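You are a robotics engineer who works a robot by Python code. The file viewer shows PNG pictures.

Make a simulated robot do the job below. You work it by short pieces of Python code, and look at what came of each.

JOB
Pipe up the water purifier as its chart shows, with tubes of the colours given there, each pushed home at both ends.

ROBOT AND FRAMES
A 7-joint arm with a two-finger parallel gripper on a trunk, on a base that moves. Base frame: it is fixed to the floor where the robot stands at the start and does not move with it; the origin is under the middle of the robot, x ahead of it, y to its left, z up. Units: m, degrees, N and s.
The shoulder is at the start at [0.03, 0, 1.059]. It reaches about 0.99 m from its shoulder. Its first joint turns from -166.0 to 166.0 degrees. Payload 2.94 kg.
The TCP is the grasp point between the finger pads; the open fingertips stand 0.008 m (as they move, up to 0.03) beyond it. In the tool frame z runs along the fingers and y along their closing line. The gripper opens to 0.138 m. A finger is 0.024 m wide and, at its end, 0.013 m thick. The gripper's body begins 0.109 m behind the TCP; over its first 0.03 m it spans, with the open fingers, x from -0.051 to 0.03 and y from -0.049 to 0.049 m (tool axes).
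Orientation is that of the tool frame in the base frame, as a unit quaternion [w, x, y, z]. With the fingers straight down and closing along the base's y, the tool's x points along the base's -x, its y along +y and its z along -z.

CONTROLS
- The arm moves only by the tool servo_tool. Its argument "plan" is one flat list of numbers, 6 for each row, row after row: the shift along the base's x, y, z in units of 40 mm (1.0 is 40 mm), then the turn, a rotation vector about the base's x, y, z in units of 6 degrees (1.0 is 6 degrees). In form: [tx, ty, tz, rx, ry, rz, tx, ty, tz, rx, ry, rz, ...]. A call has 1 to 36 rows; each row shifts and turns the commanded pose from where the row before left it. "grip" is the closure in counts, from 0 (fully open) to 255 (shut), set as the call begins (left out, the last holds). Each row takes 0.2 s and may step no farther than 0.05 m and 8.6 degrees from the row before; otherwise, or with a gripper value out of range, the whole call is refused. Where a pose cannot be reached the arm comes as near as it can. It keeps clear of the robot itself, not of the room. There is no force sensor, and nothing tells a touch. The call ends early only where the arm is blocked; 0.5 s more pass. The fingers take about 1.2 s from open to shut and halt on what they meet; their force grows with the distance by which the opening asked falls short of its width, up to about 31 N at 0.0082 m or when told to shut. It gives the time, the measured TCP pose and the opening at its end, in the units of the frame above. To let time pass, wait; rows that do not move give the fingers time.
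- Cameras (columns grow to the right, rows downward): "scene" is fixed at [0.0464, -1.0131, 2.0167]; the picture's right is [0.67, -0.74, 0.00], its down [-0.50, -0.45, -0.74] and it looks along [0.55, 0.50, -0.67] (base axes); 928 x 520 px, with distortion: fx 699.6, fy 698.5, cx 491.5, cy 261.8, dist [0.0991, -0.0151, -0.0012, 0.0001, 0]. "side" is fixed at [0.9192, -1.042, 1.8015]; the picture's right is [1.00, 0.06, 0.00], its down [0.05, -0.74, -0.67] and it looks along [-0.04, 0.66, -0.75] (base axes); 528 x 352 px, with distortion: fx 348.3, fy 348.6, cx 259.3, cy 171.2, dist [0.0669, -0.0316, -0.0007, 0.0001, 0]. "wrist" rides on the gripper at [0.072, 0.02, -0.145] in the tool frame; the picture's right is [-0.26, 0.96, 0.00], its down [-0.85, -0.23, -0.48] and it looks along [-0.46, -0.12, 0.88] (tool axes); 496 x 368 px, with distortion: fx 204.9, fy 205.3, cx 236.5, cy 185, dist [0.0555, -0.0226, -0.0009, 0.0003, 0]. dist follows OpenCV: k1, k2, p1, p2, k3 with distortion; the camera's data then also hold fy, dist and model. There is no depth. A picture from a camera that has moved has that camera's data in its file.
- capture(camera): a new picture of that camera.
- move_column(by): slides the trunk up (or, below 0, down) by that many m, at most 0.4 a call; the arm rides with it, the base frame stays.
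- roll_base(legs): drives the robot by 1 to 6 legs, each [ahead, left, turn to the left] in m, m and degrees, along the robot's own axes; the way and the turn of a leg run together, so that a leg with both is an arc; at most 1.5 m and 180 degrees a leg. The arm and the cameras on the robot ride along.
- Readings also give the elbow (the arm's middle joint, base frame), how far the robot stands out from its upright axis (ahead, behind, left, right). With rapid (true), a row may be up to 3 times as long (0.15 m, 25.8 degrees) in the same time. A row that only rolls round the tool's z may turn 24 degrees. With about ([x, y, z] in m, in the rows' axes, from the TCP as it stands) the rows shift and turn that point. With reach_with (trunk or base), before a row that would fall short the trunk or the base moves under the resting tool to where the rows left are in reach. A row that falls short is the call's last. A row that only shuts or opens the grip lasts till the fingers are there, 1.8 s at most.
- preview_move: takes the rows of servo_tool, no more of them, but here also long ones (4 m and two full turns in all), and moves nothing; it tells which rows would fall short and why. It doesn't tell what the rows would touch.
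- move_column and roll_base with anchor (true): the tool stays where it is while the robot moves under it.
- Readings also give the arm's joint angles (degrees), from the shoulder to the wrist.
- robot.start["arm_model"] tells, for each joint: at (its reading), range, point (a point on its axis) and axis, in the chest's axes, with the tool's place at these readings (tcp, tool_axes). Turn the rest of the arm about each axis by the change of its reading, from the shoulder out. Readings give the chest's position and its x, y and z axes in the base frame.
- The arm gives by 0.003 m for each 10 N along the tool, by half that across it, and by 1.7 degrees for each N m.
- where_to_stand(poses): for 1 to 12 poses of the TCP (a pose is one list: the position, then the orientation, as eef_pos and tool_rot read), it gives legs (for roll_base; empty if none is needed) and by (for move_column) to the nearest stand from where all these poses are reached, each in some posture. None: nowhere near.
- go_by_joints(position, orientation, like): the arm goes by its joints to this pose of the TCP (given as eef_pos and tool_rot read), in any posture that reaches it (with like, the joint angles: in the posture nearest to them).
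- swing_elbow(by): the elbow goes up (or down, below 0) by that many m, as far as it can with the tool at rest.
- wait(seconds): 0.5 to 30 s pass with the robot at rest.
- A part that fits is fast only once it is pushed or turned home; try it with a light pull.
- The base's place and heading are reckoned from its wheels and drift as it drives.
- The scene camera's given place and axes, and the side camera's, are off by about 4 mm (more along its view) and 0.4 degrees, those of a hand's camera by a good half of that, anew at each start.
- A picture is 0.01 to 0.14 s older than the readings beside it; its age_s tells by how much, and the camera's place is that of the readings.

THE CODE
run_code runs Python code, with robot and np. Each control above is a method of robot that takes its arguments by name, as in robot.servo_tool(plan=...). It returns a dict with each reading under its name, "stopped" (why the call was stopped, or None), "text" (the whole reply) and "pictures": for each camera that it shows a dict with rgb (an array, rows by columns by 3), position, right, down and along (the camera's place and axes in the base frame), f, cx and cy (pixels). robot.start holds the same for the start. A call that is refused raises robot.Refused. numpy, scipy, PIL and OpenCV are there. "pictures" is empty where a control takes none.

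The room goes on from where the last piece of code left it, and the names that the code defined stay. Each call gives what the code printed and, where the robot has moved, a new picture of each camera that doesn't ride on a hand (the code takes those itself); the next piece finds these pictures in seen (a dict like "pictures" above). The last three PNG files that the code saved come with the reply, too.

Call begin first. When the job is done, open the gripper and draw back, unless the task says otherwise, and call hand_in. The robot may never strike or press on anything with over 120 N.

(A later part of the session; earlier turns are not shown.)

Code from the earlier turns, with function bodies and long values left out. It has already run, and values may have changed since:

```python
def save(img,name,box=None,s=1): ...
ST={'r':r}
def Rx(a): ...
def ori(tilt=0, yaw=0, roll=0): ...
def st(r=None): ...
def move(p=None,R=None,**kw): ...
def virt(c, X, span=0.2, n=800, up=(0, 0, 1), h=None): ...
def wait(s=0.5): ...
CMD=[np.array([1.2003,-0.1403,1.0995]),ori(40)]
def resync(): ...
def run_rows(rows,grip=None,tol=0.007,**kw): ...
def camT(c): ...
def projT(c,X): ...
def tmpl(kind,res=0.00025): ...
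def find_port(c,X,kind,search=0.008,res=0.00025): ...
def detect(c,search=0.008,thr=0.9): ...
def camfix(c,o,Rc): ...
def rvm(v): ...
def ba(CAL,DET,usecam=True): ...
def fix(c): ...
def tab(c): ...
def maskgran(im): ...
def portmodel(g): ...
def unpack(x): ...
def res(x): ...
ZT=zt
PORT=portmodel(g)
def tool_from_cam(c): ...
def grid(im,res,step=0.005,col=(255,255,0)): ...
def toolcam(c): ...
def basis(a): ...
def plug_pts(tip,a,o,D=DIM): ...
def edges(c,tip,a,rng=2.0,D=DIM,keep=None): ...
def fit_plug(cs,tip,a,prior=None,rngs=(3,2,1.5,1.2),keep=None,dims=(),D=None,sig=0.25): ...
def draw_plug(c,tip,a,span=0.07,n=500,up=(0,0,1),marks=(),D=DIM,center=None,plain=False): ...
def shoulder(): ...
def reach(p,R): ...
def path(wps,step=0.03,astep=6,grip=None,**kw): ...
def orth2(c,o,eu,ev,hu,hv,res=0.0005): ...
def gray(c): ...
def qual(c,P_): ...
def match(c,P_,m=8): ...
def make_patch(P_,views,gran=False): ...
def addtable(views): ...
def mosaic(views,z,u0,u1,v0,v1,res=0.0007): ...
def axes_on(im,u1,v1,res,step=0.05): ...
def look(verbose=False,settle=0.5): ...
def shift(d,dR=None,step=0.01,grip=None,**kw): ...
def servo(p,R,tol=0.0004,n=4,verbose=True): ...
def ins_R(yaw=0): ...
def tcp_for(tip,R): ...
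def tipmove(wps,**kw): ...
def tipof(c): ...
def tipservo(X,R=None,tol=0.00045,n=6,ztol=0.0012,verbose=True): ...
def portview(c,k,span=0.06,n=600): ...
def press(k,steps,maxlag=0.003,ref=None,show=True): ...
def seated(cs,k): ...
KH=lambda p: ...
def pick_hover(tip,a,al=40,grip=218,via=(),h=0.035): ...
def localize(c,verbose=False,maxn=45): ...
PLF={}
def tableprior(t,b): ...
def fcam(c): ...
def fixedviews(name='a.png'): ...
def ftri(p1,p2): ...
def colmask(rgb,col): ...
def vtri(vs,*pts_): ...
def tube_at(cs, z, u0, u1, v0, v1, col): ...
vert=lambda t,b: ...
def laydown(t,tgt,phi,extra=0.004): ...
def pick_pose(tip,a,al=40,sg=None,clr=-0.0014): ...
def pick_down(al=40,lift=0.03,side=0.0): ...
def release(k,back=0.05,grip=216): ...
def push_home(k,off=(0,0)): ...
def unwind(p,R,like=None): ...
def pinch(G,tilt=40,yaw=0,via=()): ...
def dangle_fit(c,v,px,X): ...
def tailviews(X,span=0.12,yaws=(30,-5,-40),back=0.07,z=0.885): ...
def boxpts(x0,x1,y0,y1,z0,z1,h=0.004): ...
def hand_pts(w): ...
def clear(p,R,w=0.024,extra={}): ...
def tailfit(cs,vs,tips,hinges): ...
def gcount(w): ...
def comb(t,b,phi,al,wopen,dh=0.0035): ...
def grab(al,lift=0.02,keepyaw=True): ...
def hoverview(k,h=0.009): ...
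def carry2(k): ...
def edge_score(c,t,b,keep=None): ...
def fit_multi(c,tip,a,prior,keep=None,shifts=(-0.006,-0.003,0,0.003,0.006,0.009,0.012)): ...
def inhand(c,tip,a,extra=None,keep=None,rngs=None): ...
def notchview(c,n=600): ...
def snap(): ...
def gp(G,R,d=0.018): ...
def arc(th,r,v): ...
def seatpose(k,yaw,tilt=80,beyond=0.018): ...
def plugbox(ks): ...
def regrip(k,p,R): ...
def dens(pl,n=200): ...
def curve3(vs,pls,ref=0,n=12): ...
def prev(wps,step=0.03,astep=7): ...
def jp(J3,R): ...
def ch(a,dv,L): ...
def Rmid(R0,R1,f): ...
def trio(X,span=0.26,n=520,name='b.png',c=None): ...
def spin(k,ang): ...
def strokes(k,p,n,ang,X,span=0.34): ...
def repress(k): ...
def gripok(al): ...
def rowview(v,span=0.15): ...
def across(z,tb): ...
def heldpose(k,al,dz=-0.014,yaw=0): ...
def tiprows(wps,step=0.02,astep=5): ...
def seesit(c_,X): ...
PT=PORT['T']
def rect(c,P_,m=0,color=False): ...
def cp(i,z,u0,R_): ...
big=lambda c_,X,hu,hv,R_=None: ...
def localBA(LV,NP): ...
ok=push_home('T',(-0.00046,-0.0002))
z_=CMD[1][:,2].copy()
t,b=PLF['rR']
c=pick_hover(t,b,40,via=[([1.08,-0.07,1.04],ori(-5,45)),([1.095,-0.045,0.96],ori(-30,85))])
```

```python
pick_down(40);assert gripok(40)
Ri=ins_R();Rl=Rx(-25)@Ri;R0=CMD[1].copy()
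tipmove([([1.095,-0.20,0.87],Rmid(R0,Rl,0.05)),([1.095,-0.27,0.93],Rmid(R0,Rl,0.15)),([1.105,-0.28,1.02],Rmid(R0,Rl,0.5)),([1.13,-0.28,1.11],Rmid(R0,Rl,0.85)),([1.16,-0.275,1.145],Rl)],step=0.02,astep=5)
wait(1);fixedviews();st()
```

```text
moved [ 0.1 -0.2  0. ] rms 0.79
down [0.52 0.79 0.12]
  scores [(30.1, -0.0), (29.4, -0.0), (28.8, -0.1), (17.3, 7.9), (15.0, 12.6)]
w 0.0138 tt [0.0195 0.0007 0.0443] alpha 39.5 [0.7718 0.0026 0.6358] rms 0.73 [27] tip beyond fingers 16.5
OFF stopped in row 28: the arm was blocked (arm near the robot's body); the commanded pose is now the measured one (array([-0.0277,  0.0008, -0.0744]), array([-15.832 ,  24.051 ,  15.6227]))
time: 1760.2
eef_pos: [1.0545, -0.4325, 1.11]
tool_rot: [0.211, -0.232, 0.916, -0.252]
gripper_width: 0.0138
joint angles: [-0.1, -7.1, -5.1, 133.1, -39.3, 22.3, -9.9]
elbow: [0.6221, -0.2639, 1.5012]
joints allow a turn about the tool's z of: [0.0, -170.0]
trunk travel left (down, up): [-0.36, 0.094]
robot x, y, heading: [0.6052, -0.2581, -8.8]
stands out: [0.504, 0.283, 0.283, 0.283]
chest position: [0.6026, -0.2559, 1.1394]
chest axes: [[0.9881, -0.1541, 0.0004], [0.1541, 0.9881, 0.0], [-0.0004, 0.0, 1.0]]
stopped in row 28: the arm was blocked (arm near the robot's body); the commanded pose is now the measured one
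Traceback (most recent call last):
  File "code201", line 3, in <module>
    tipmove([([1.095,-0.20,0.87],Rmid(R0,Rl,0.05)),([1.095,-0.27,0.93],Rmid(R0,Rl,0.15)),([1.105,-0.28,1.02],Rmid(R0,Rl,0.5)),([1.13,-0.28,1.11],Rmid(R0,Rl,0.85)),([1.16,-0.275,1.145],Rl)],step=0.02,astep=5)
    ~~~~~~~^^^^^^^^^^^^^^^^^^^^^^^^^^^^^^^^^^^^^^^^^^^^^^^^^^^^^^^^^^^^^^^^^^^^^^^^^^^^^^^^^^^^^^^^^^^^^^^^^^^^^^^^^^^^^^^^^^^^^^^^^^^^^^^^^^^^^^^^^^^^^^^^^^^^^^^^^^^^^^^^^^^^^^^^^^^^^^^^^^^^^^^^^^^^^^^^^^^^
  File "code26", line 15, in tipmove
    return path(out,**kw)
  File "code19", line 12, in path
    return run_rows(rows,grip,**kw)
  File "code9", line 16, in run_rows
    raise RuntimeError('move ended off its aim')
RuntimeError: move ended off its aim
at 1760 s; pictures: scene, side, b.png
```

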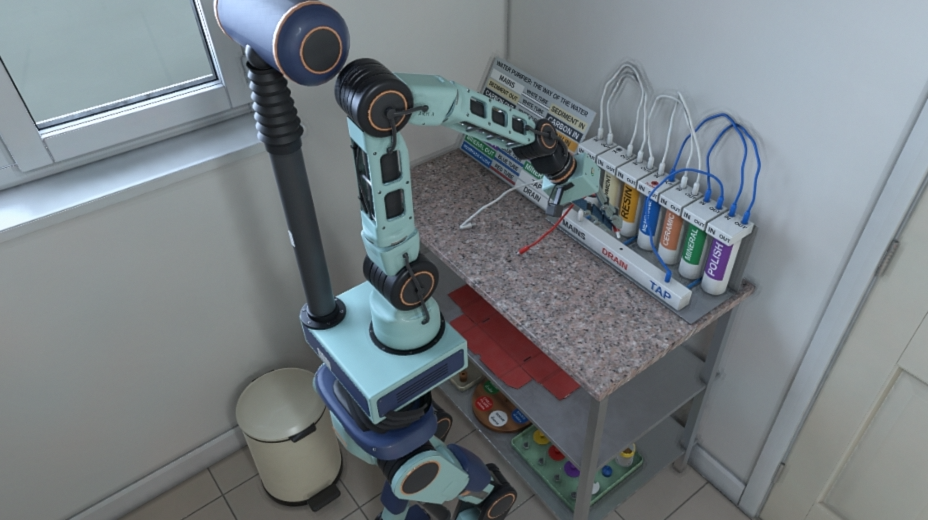

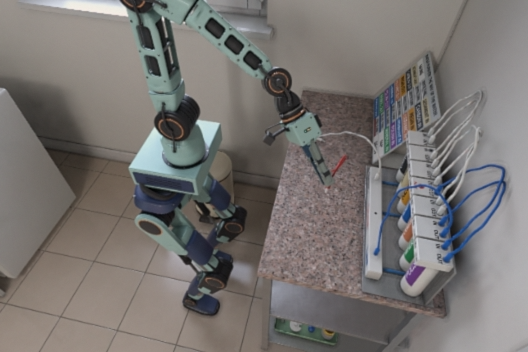

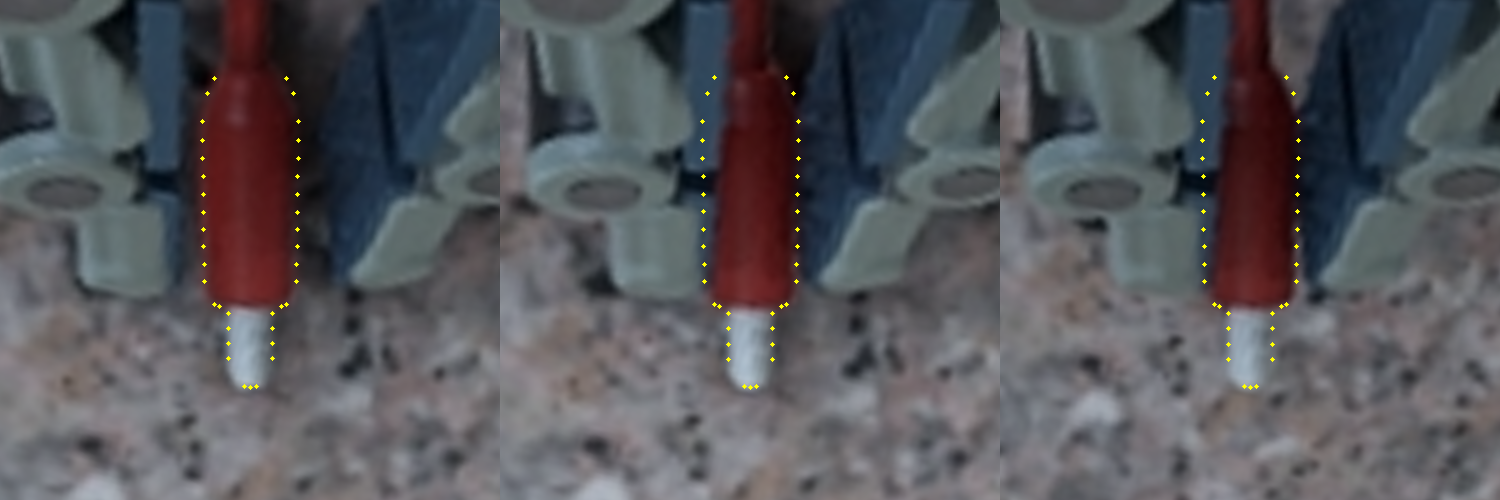

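```python
c=look();t,b=tipof(c);print(t,reach(*CMD),ST['r']['gripper_width'])
k='F';vp=PORT[k][1]
wps=[([1.165,-0.275,1.085],Rmid(R0,Rl,0.75)),([1.20,-0.265,1.135],Rl),([1.19,-0.255,1.11],Rl),([1.23,-0.23,1.065],Rl),([1.265,-0.18,1.04],Rx(-15)@Ri)]
rows,mins=tiprows(wps);print([m[0] for m in mins])
r=robot.preview_move(plan=[float(x) for row in rows for x in row]);print(r['text'][:600])
save(draw_plug(c,t,b,0.07,500,up=-b),'b.png');fixedviews()
```

```text
[ 1.1204 -0.2795  1.0689] 0.3470781698061289 0.0138
['0.377', '0.358', '0.336', '0.354', '0.384']
every row is in reach
at 1761 s; pictures: scene, side, b.png, a.png
```

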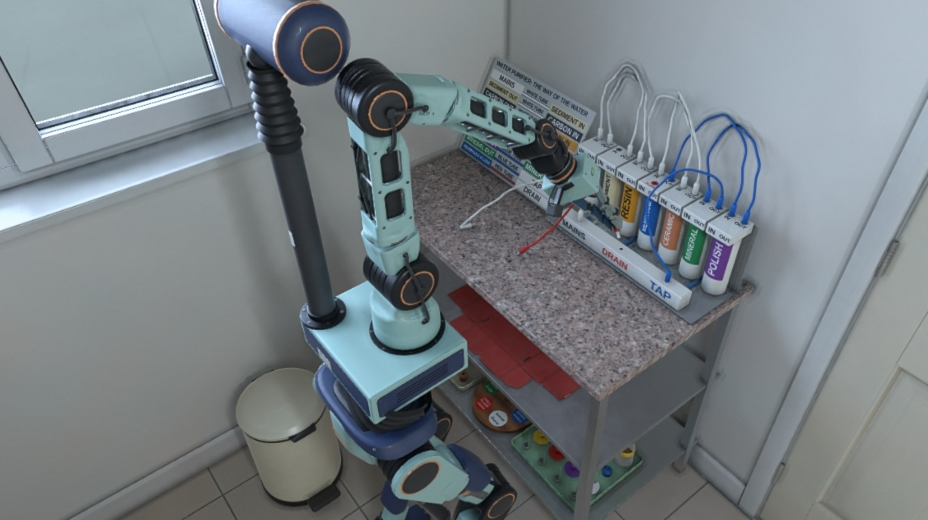

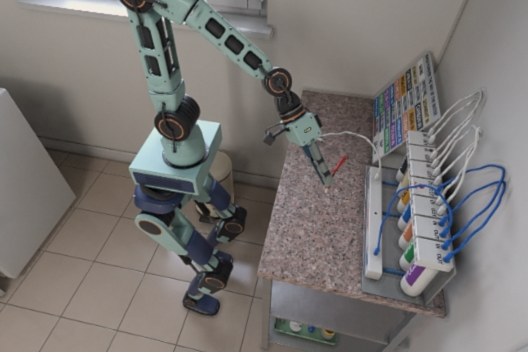

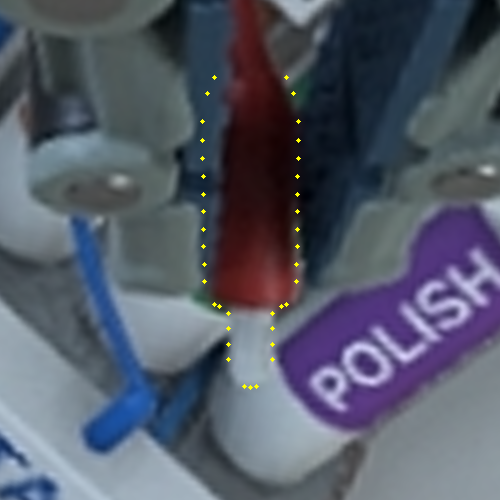

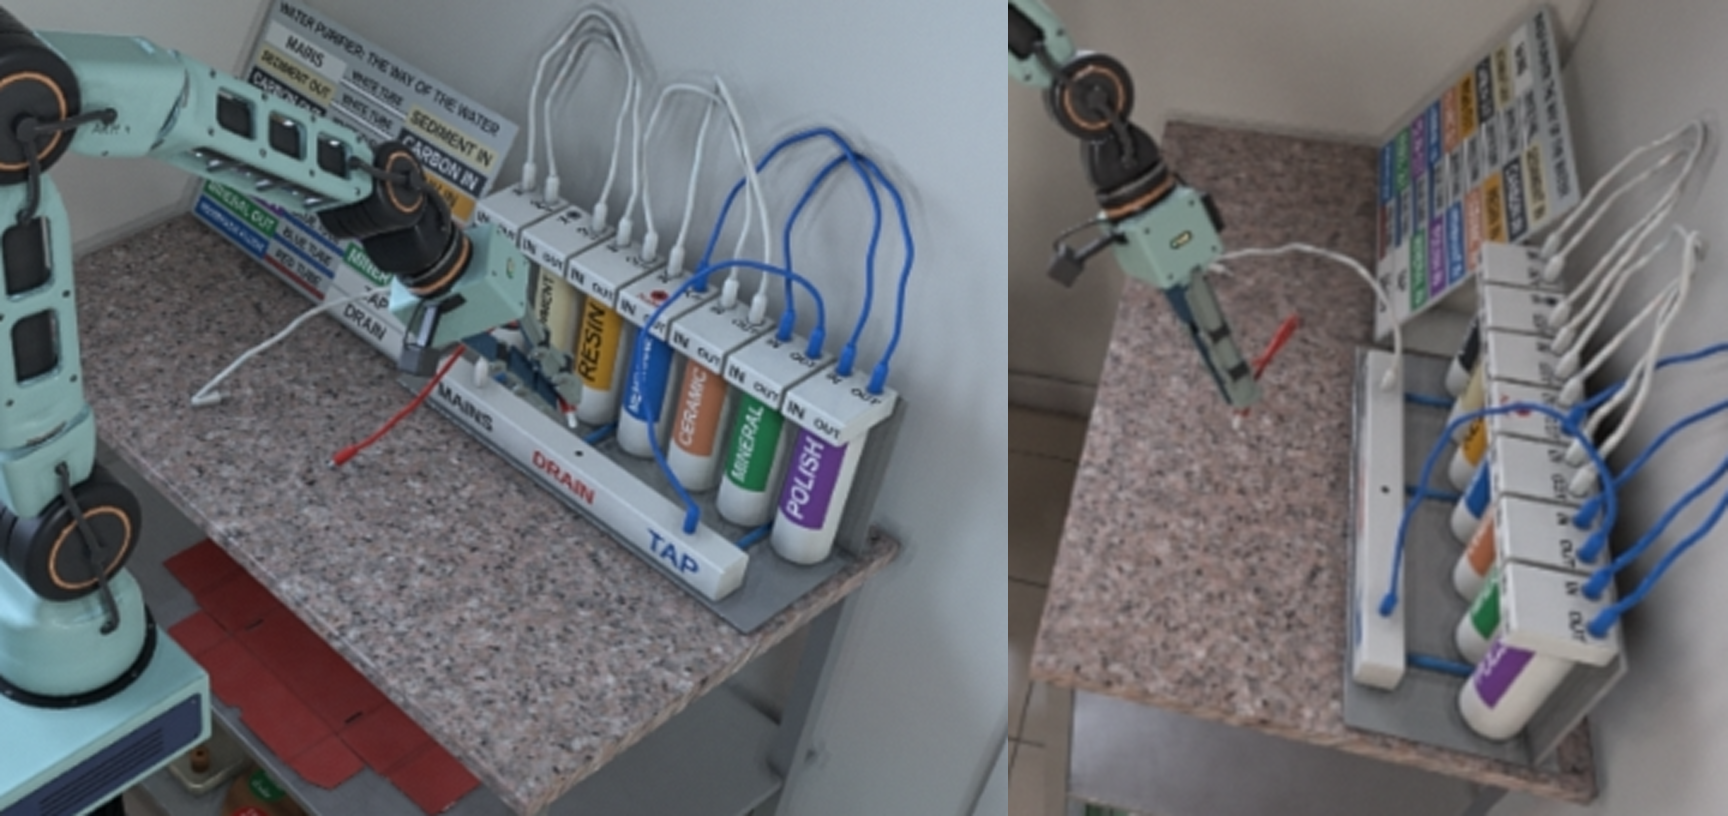

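```python
r=robot.move_column(by=0.07,anchor=True);ST['r']=r;wait(0.5);resync();st()
tipmove([([1.15,-0.275,1.09],Rmid(R0,Rl,0.75)),([1.17,-0.27,1.145],Rl)],step=0.02,astep=5);wait(1.5);fixedviews();st()
```

```text
t 1763.6 p [ 1.1097 -0.2561  1.1095] z [ 0.556 -0.277 -0.783] y [-0.436  0.705 -0.559] w 0.0138 q [1.9, 0.9, -3.6, 138.7, -72.9, 13.7, 25.4] chest z 1.2085 
t 1768.3 p [ 1.148  -0.2518  1.1834] z [ 0.772 -0.267 -0.577] y [-0.005  0.905 -0.425] w 0.0138 q [-1.7, -4.8, -6.9, 140.9, -129.6, 15.7, 107.3] chest z 1.2086
at 1769 s; pictures: scene, side, a.png
```

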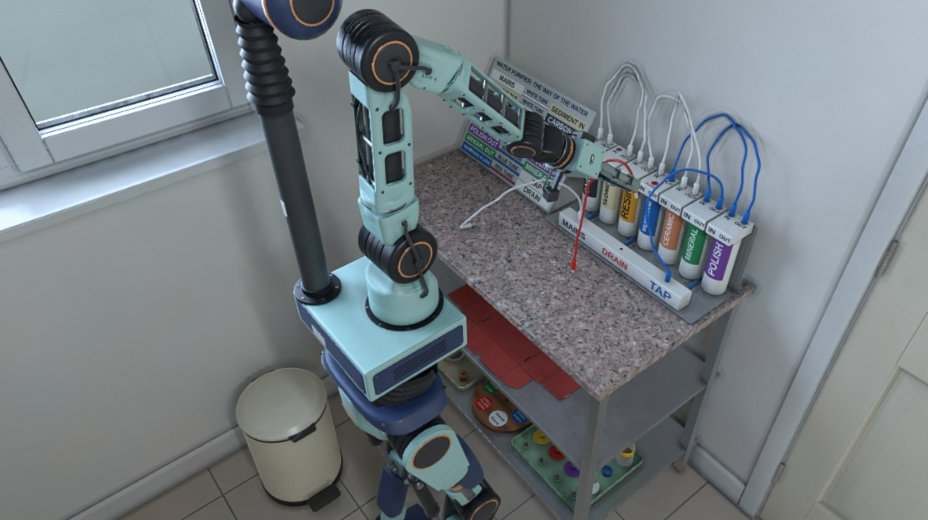

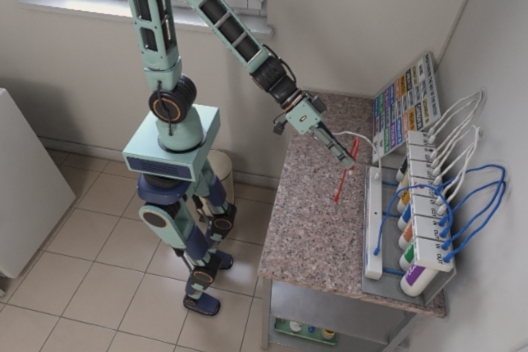

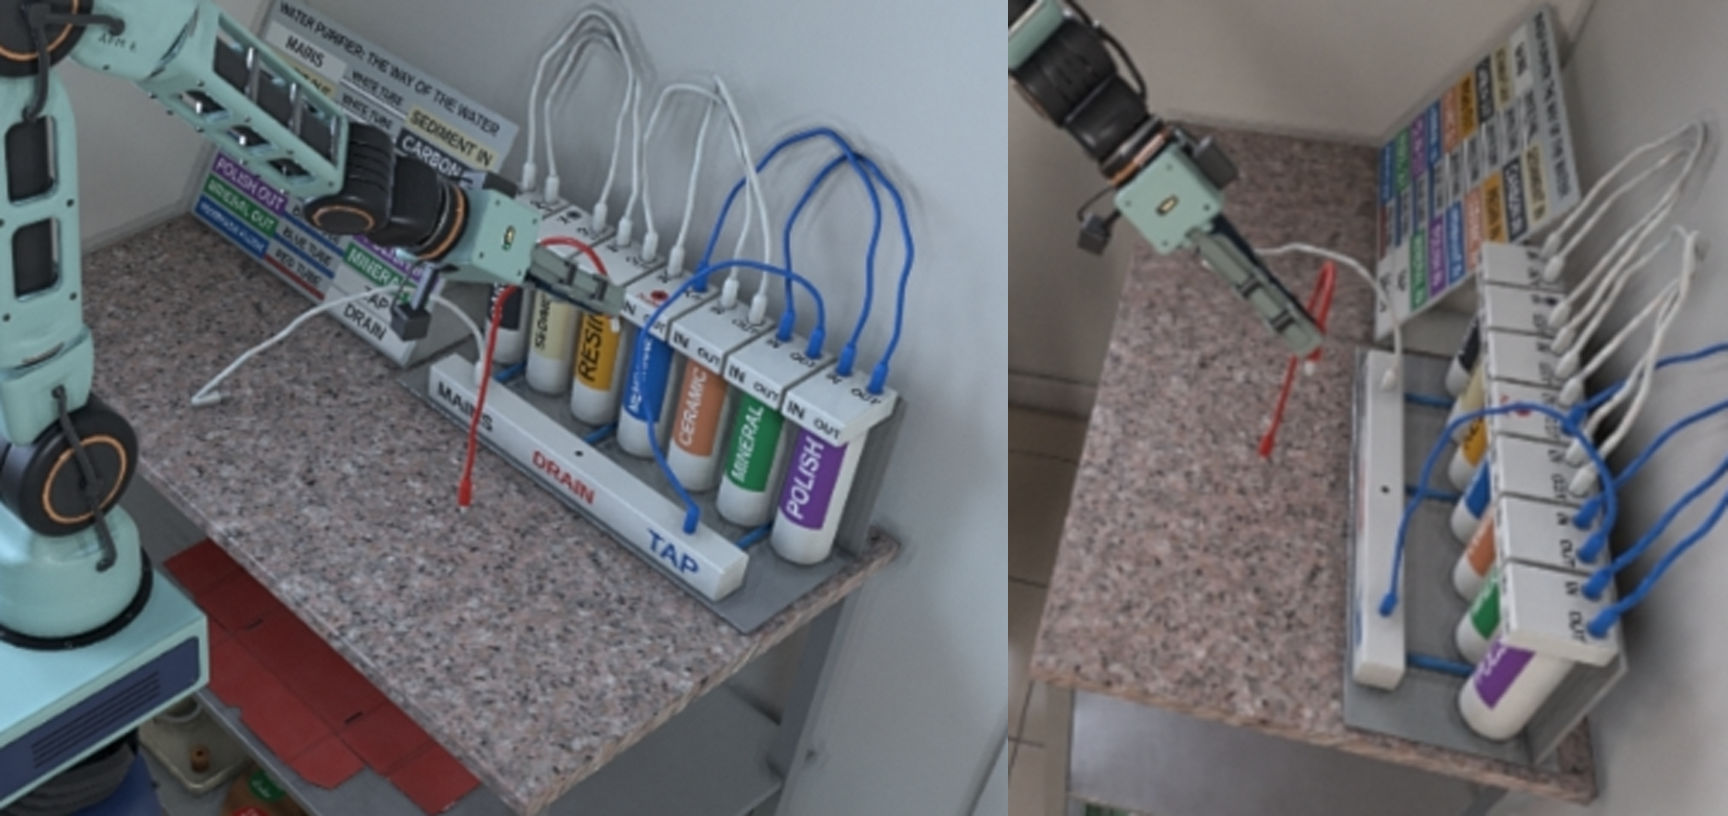

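```python
print(ftri((463,508),(1264,462)))
tipmove([([1.168,-0.265,1.11],Rl),([1.215,-0.225,1.06],Rl)],step=0.015,astep=4);st()
r=robot.move_column(by=-0.07,anchor=True);ST['r']=r;wait(0.5);resync();st()
tipmove([([1.26,-0.175,1.035],Rx(-15)@Ri),([1.29,-0.15,1.032],Rx(-5)@Ri),([1.335,-0.148,1.032],Ri)],step=0.015,astep=4)
c=look(True);t,b=tipof(c)
save(np.hstack([draw_plug(c,t,b,0.07,600),virt(c,PORT[k]+[0,0,0.03],0.25,600)['rgb']]),'b.png');fixedviews();st()
```

```text
(array([ 1.1733, -0.1147,  0.8185]), [0.0017, 0.0017])
t 1775.2 p [ 1.1934 -0.2075  1.0984] z [ 0.772 -0.268 -0.577] y [-0.003  0.906 -0.424] w 0.0138 q [-7.2, 14.2, -4.2, 137.6, -142.0, 29.6, 128.9] chest z 1.2085 
t 1777.6 p [ 1.1924 -0.2063  1.0999] z [ 0.772 -0.268 -0.577] y [-0.003  0.906 -0.424] w 0.0138 q [-10.7, 4.3, -7.7, 134.7, -121.4, 21.2, 106.0] chest z 1.1407 
fix n 27 shift [0.58 0.06 0.01] [-0.08  0.03  0.01] rms 0.57 sd [0.14 0.18 0.16]
t 1781.8 p [ 1.314  -0.1496  1.073 ] z [ 0.774 -0.002 -0.633] y [ 0.001  1.    -0.003] w 0.0138 q [9.7, 21.3, 11.8, 113.2, -140.3, 6.4, 138.1] chest z 1.1407
at 1784 s; pictures: scene, side, b.png, a.png
```

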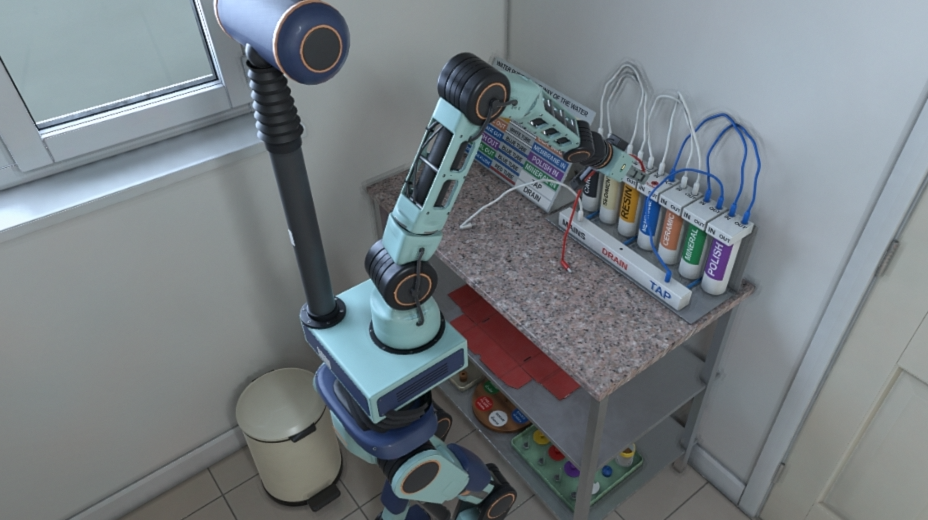

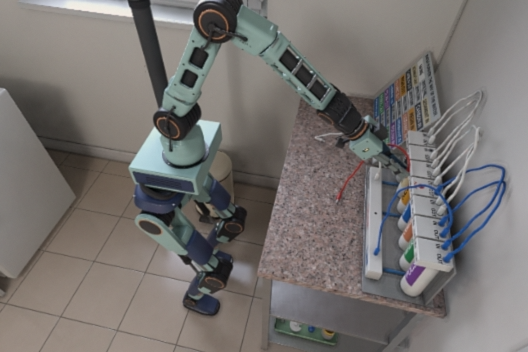

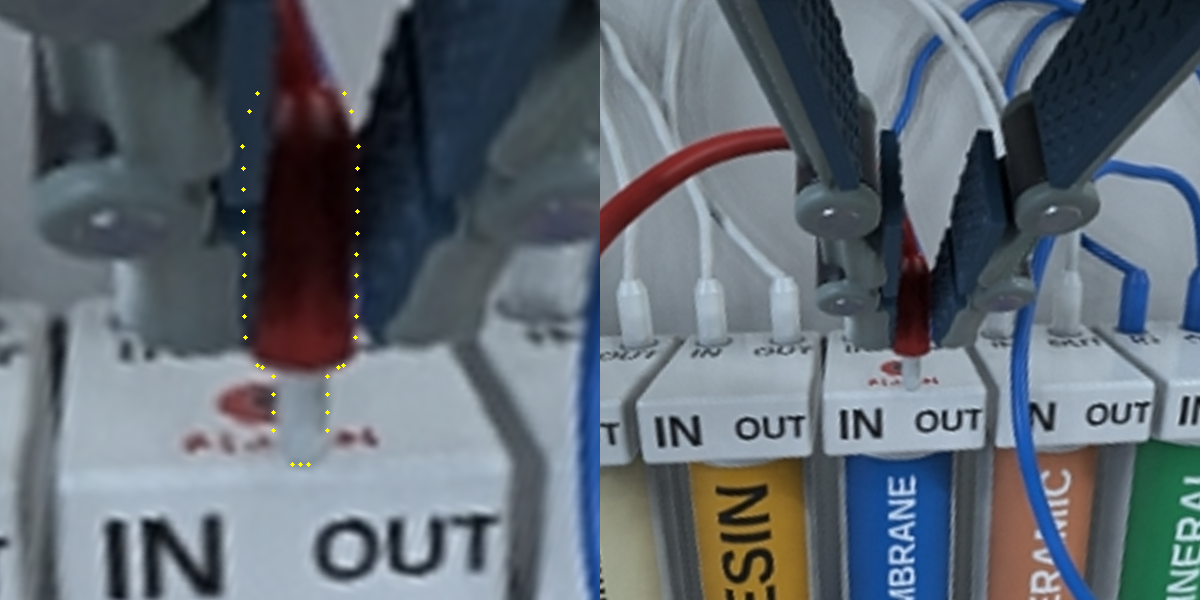

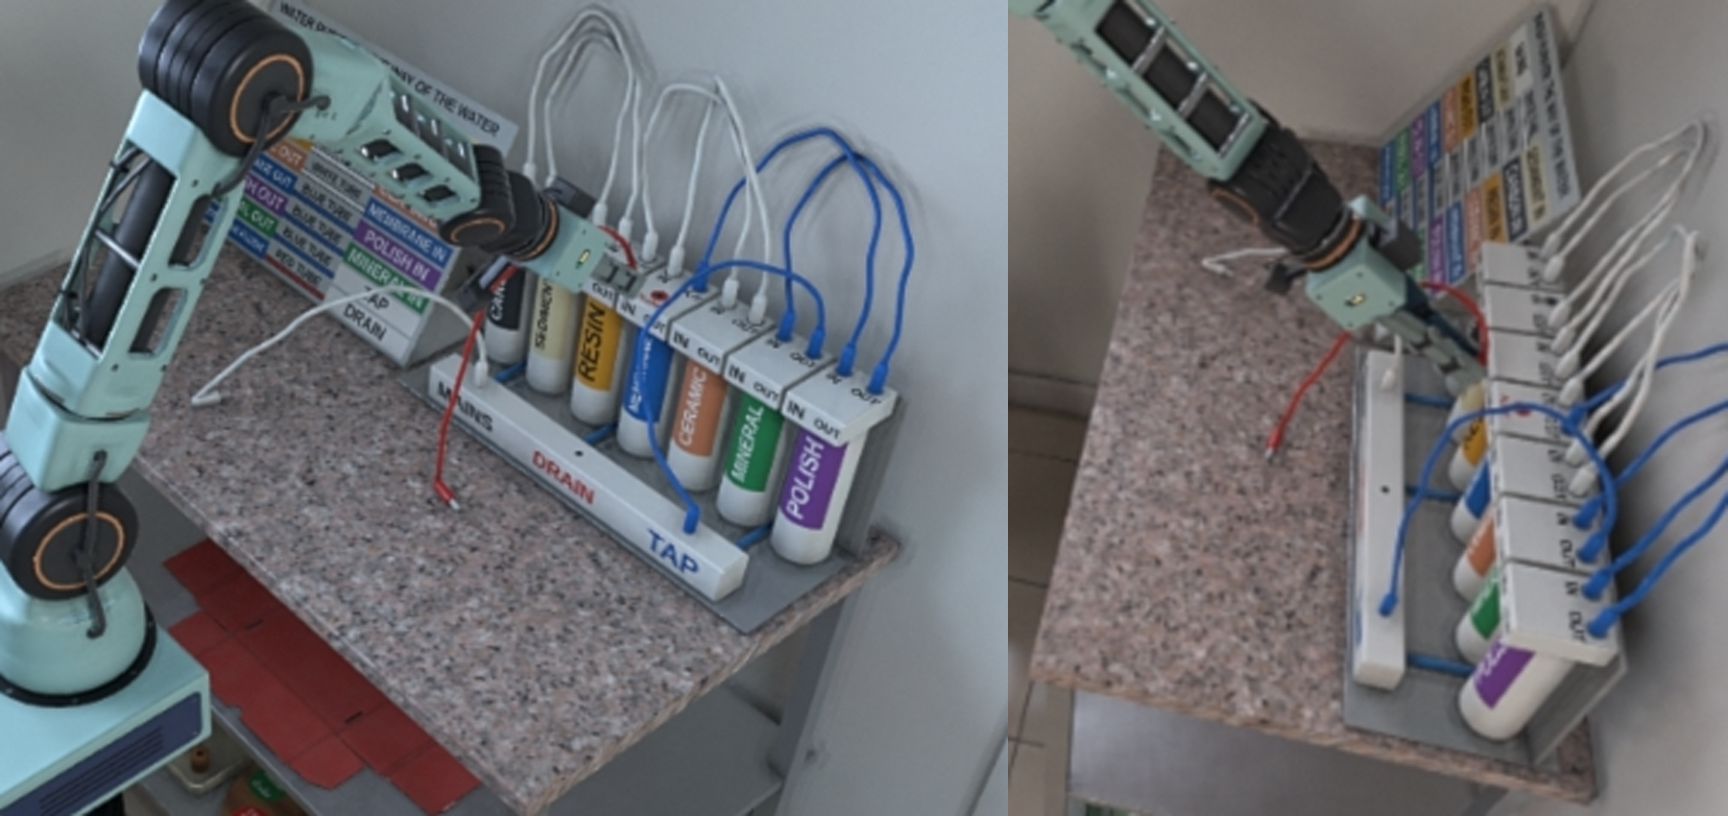

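```python
tipmove([([1.365,vp+0.001,1.031],Ri),(PORT[k]+[0,0,0.013],Ri)],step=0.01);hoverview(k)
```

```text
tip e [-1.24  1.27 -3.47] [0.02 0.09 0.  ] n 27 [0.13 0.16 0.13]
 tip e [-0.22  0.18  0.38] [0.02 0.1  0.  ] n 21 [0.17 0.15 0.16]
t 1791.2 p [ 1.3661 -0.1516  1.069 ] z [ 0.774 -0.002 -0.633] y [ 0.001  1.    -0.003] w 0.0138 q [1.9, 28.2, 2.4, 102.4, -134.6, 1.9, 134.0] chest z 1.1407
at 1792 s; pictures: scene, side, a.png, c.png
```

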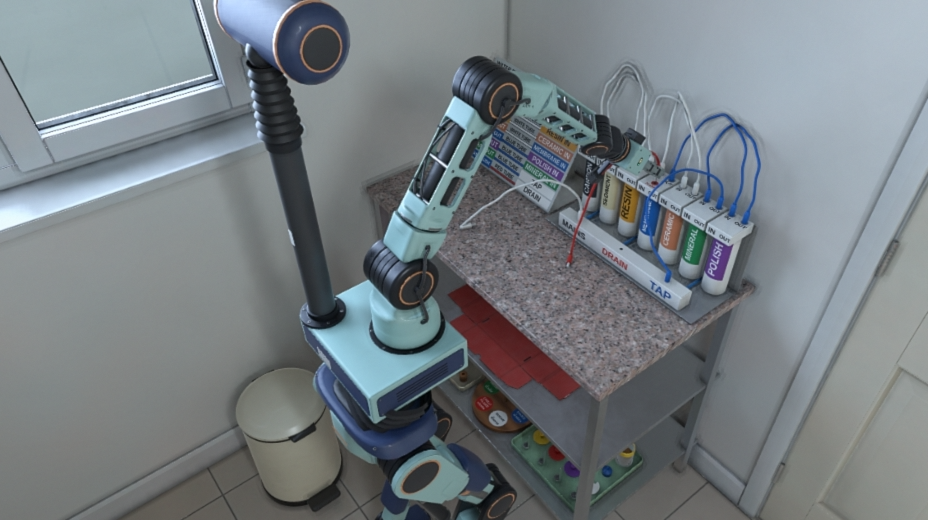

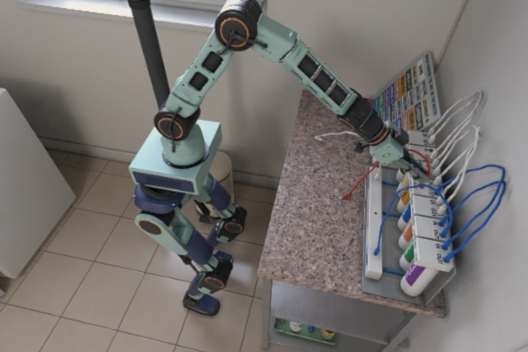

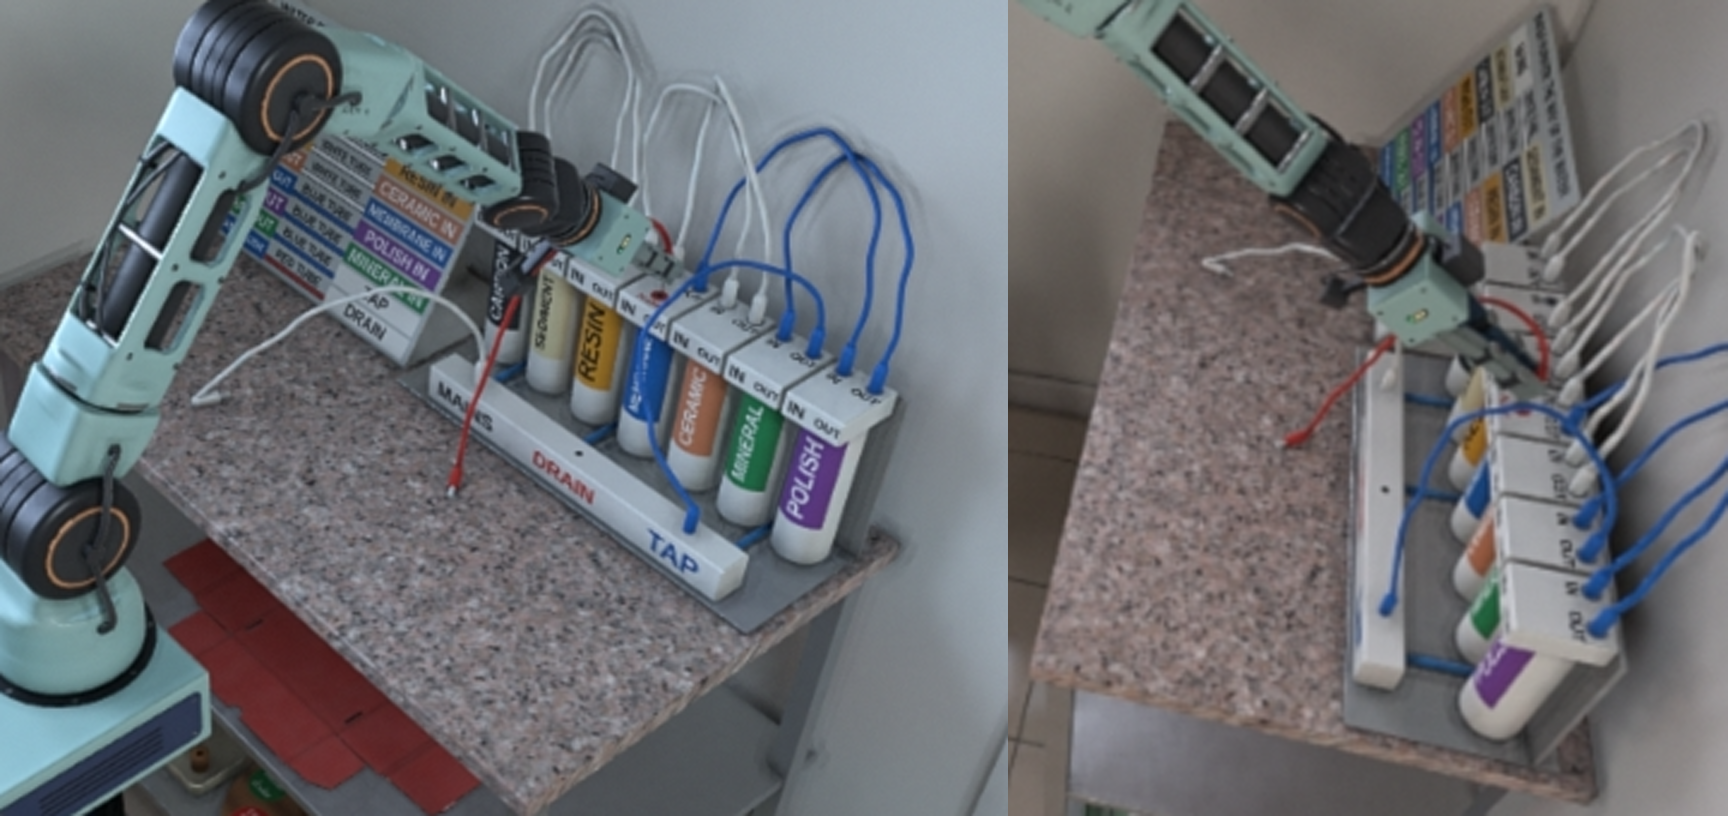

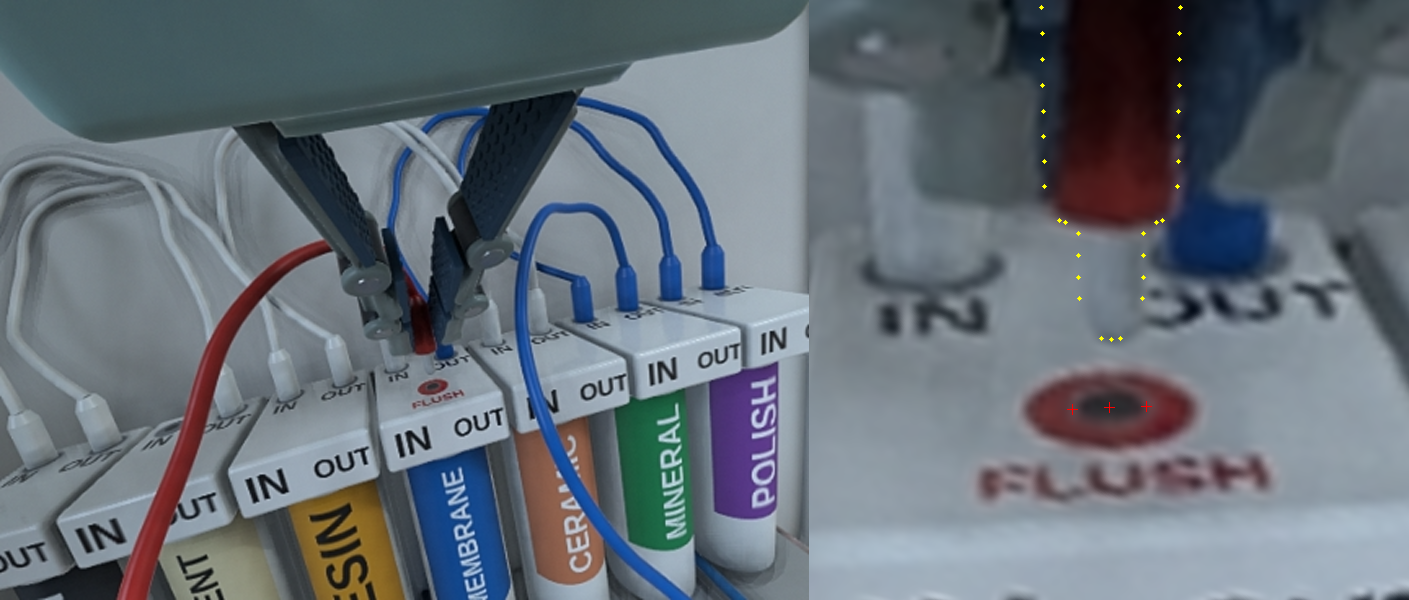

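```python
ok=push_home('F',(0,0.0004));print(ok);st()
```

```text
start [-0.57  0.23  2.64] n 23 [0.17 0.17 0.14]
 depth/lag: -1.1/0.4(-0.5,0.8;24) 1.1/0.3(-1.0,1.2;17) 2.0/1.4(-0.8,0.5;23) 3.3/2.1(-0.8,0.5;21) 4.1/3.3(-0.8,0.5;21) 7.2/2.2(-0.7,0.5;19) 7.7/3.7(-0.8,0.5;22) 8.1/5.2(-0.8,0.5;22) 8.6/6.7(-0.8,0.4;20) 9.0/8.3(-0.8,0.4;22) 12.4/6.9(-0.7,0.4;22) 13.4/8.0(-0.5,0.3;22) 13.5/9.9(-0.1,0.3;18) 13.5/-0.0(-0.4,0.3;22) 13.5/-1.8(-0.4,0.3;22) 13.4/5.0(-0.3,0.3;21) 13.4/9.2(-0.0,0.3;21) 13.5/0.8(-0.1,0.4;20)
home 13.50, under the pull 13.47, at last 13.48, w 0.0138
True
t 1819.5 p [ 1.3646 -0.1516  1.0468] z [ 0.774 -0.006 -0.633] y [ 0.004  1.    -0.005] w 0.0138 q [5.6, 30.2, 7.4, 103.3, -138.5, 5.5, 136.4] chest z 1.1398
at 1820 s; pictures: scene, side, c.png
```

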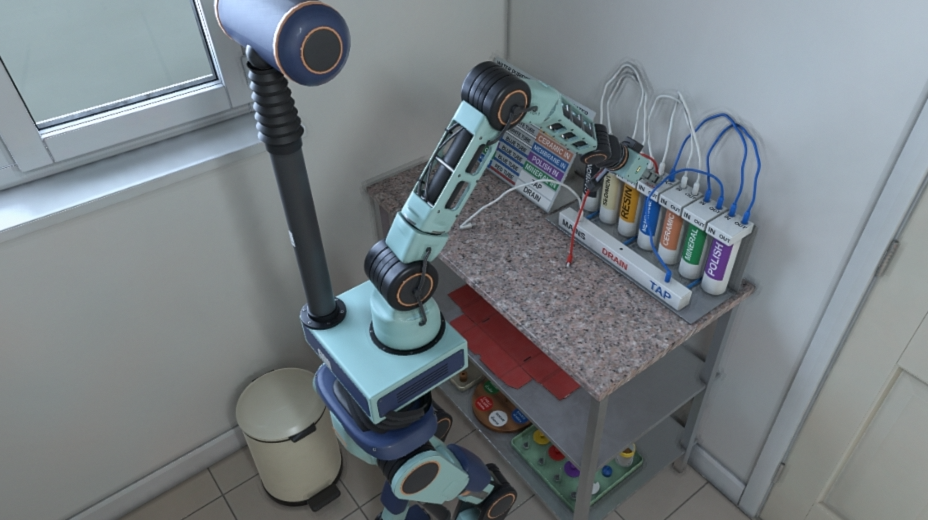

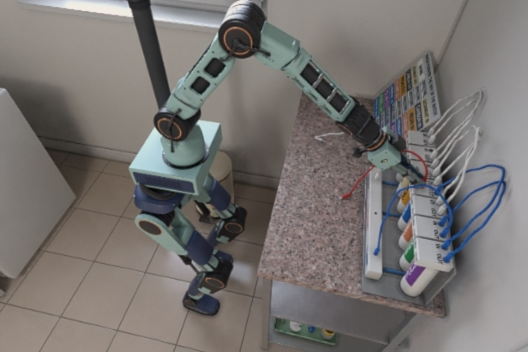

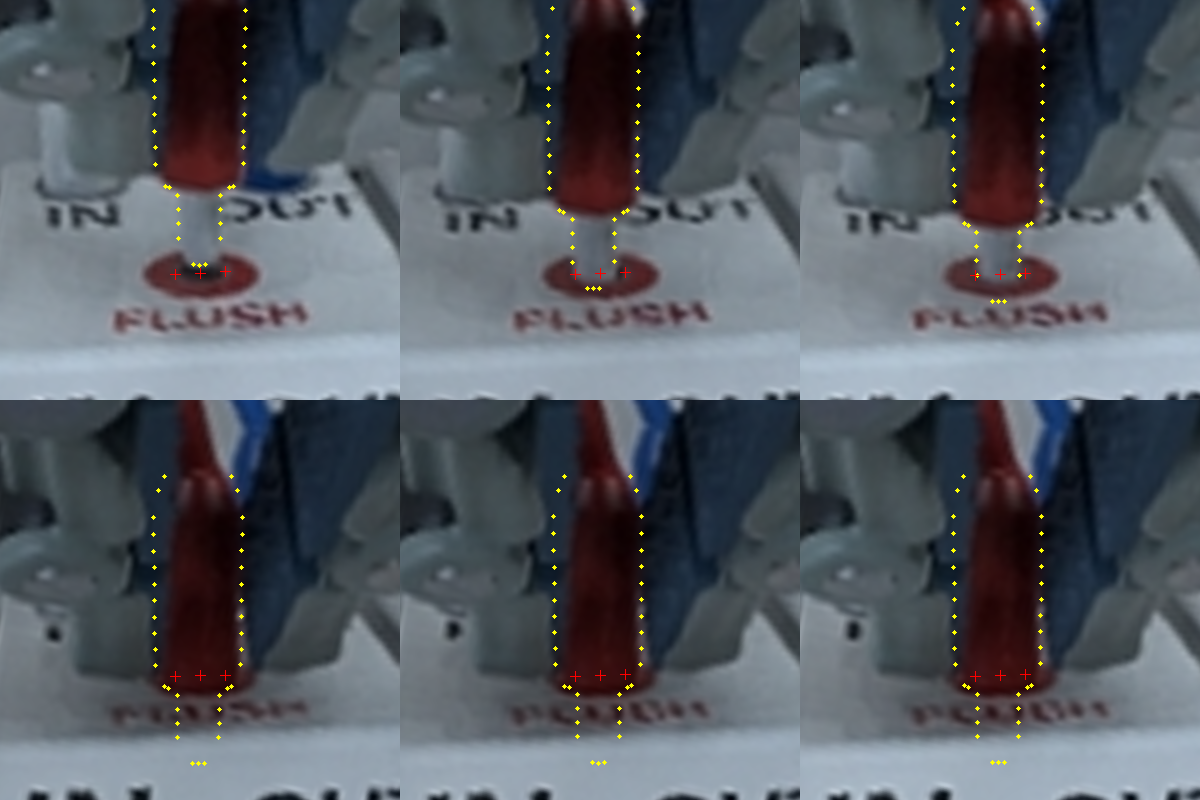

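```python
release('F');c=ST['c'];save(virt(c,PORT['F']+[-0.03,0.0,0.04],0.3,700)['rgb'],'c.png');fixedviews();st()
```

```text
fix n 24 shift [ 0.4  -0.01  2.13] [ 0.01  0.09 -0.01] rms 0.72 sd [0.19 0.17 0.21]
seat F [ -0.02   0.06 -15.18] [-0.  -0.1] 0.31
t 1822.3 p [ 1.3265 -0.1508  1.0769] z [ 0.774 -0.006 -0.633] y [ 0.004  1.    -0.005] w 0.021 q [5.5, 22.2, 6.9, 110.4, -136.2, 4.3, 135.0] chest z 1.1398
at 1822 s; pictures: scene, side, b.png, c.png, a.png
```

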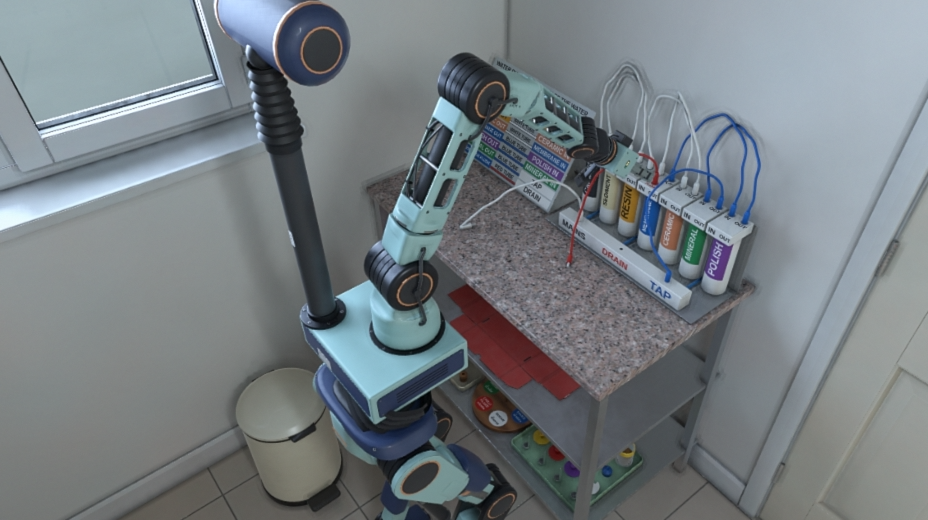

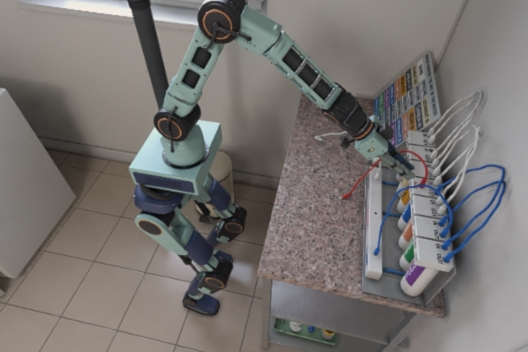

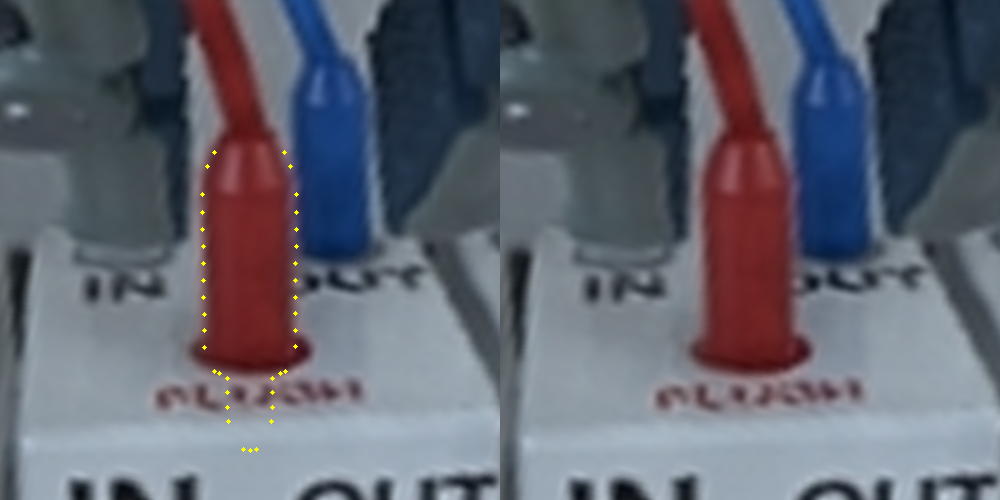

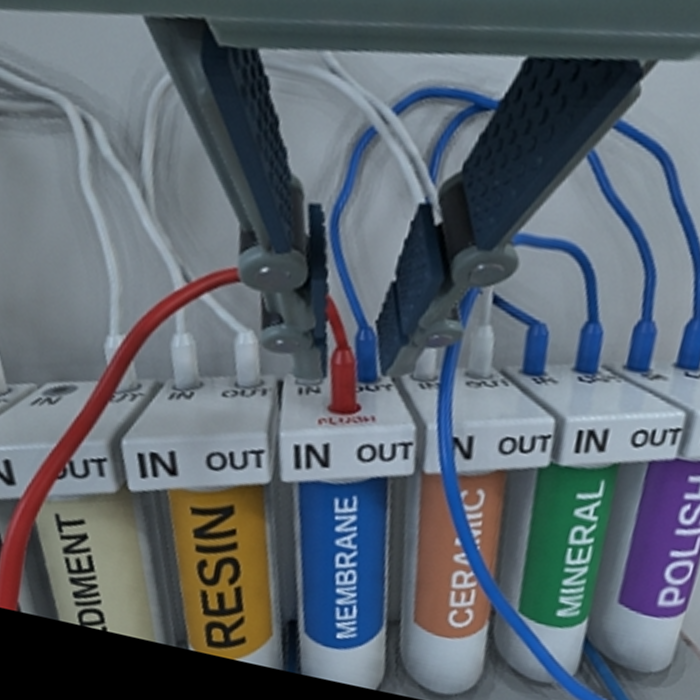

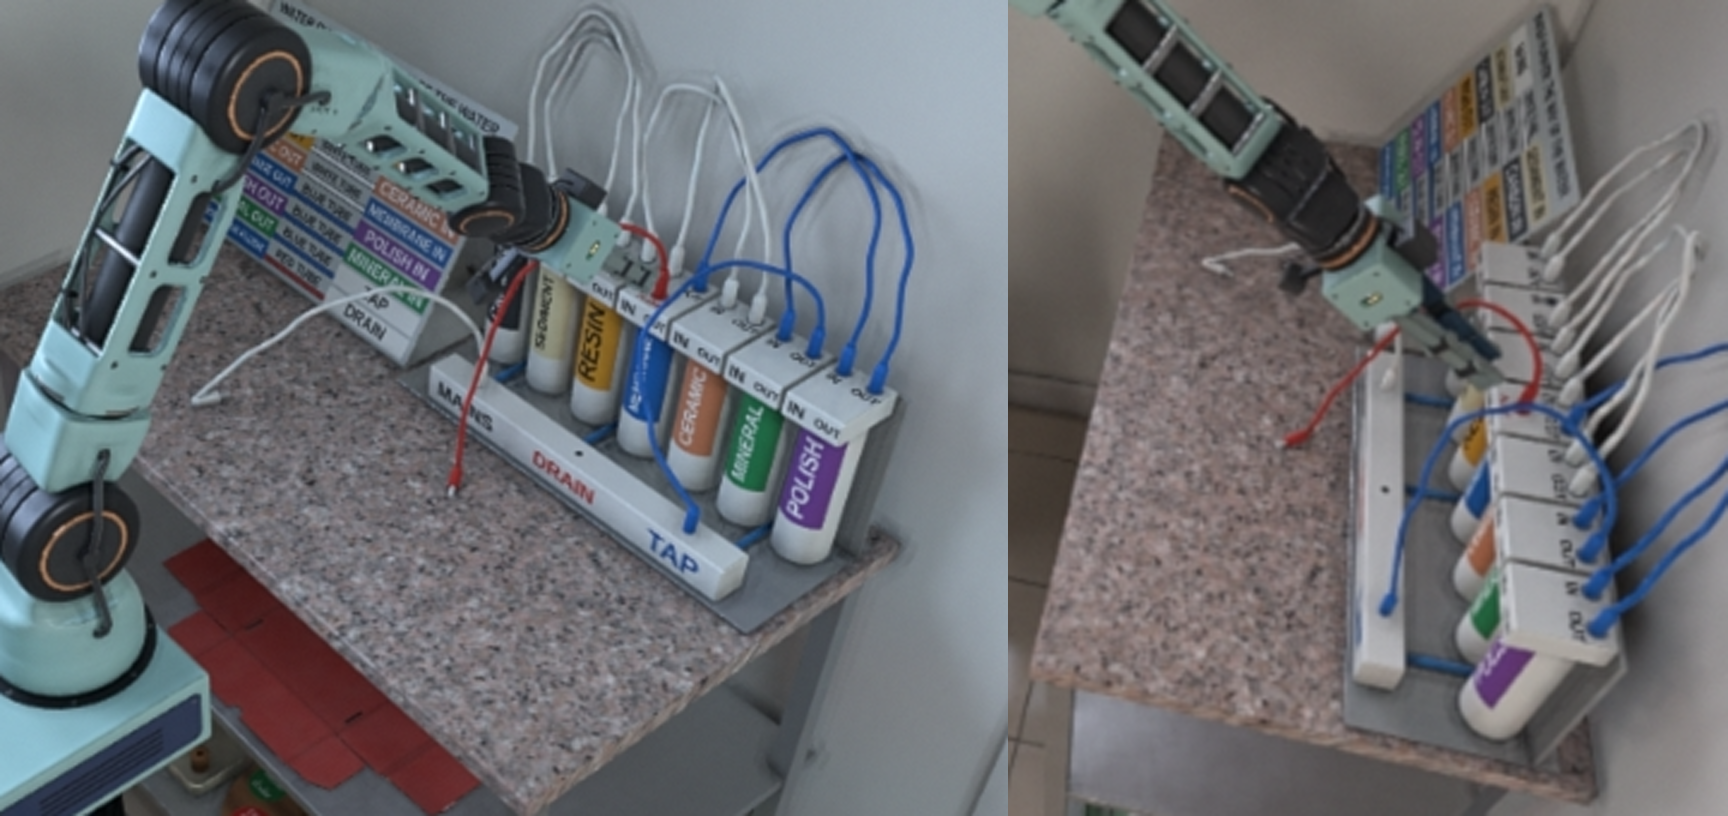

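```python
X,e=ftri((456,481),(1297,439));print(X,e)
for pa,pb in [((466,420),(1335,395)),((485,350),(1380,348)),((520,275),(1430,310))]: print(ftri(pa,pb))
path([([1.25,-0.15,1.11],ori(48,0)),([1.20,-0.15,1.11],ori(42,0))],step=0.02)
unwind([1.12,-0.12,1.09],ori(15,0))
X[2]=ZT+0.0066
move([1.12,X[1],0.95],ori(15,15),grip=100)
cs,vs=tailviews(X,span=0.14,back=0.08,yaws=(40,5,-30));st();fixedviews()
```

```text
[ 1.2101 -0.0642  0.8042] [0.0014, 0.0014]
(array([ 1.2413, -0.0388,  0.861 ]), [0.0043, 0.0043])
(array([ 1.2746, -0.0239,  0.9327]), [0.0056, 0.0056])
(array([ 1.3068, -0.0336,  1.0156]), [0.0015, 0.0015])
t 1829.9 p [ 1.1198 -0.1213  1.0909] z [ 0.257 -0.001 -0.966] y [-0.001  1.    -0.001] w 0.021 q [-25.7, 4.9, -22.0, 114.8, 0.9, 45.8, 3.8] chest z 1.14 
t 1838.5 p [ 1.1306 -0.0314  0.8841] z [ 0.228 -0.122 -0.966] y [0.497 0.868 0.008] w 0.0842 q [-53.3, 38.6, -39.5, 116.8, 29.3, 24.5, 26.8] chest z 1.14
at 1838 s; pictures: scene, side, b.png, a.png
```

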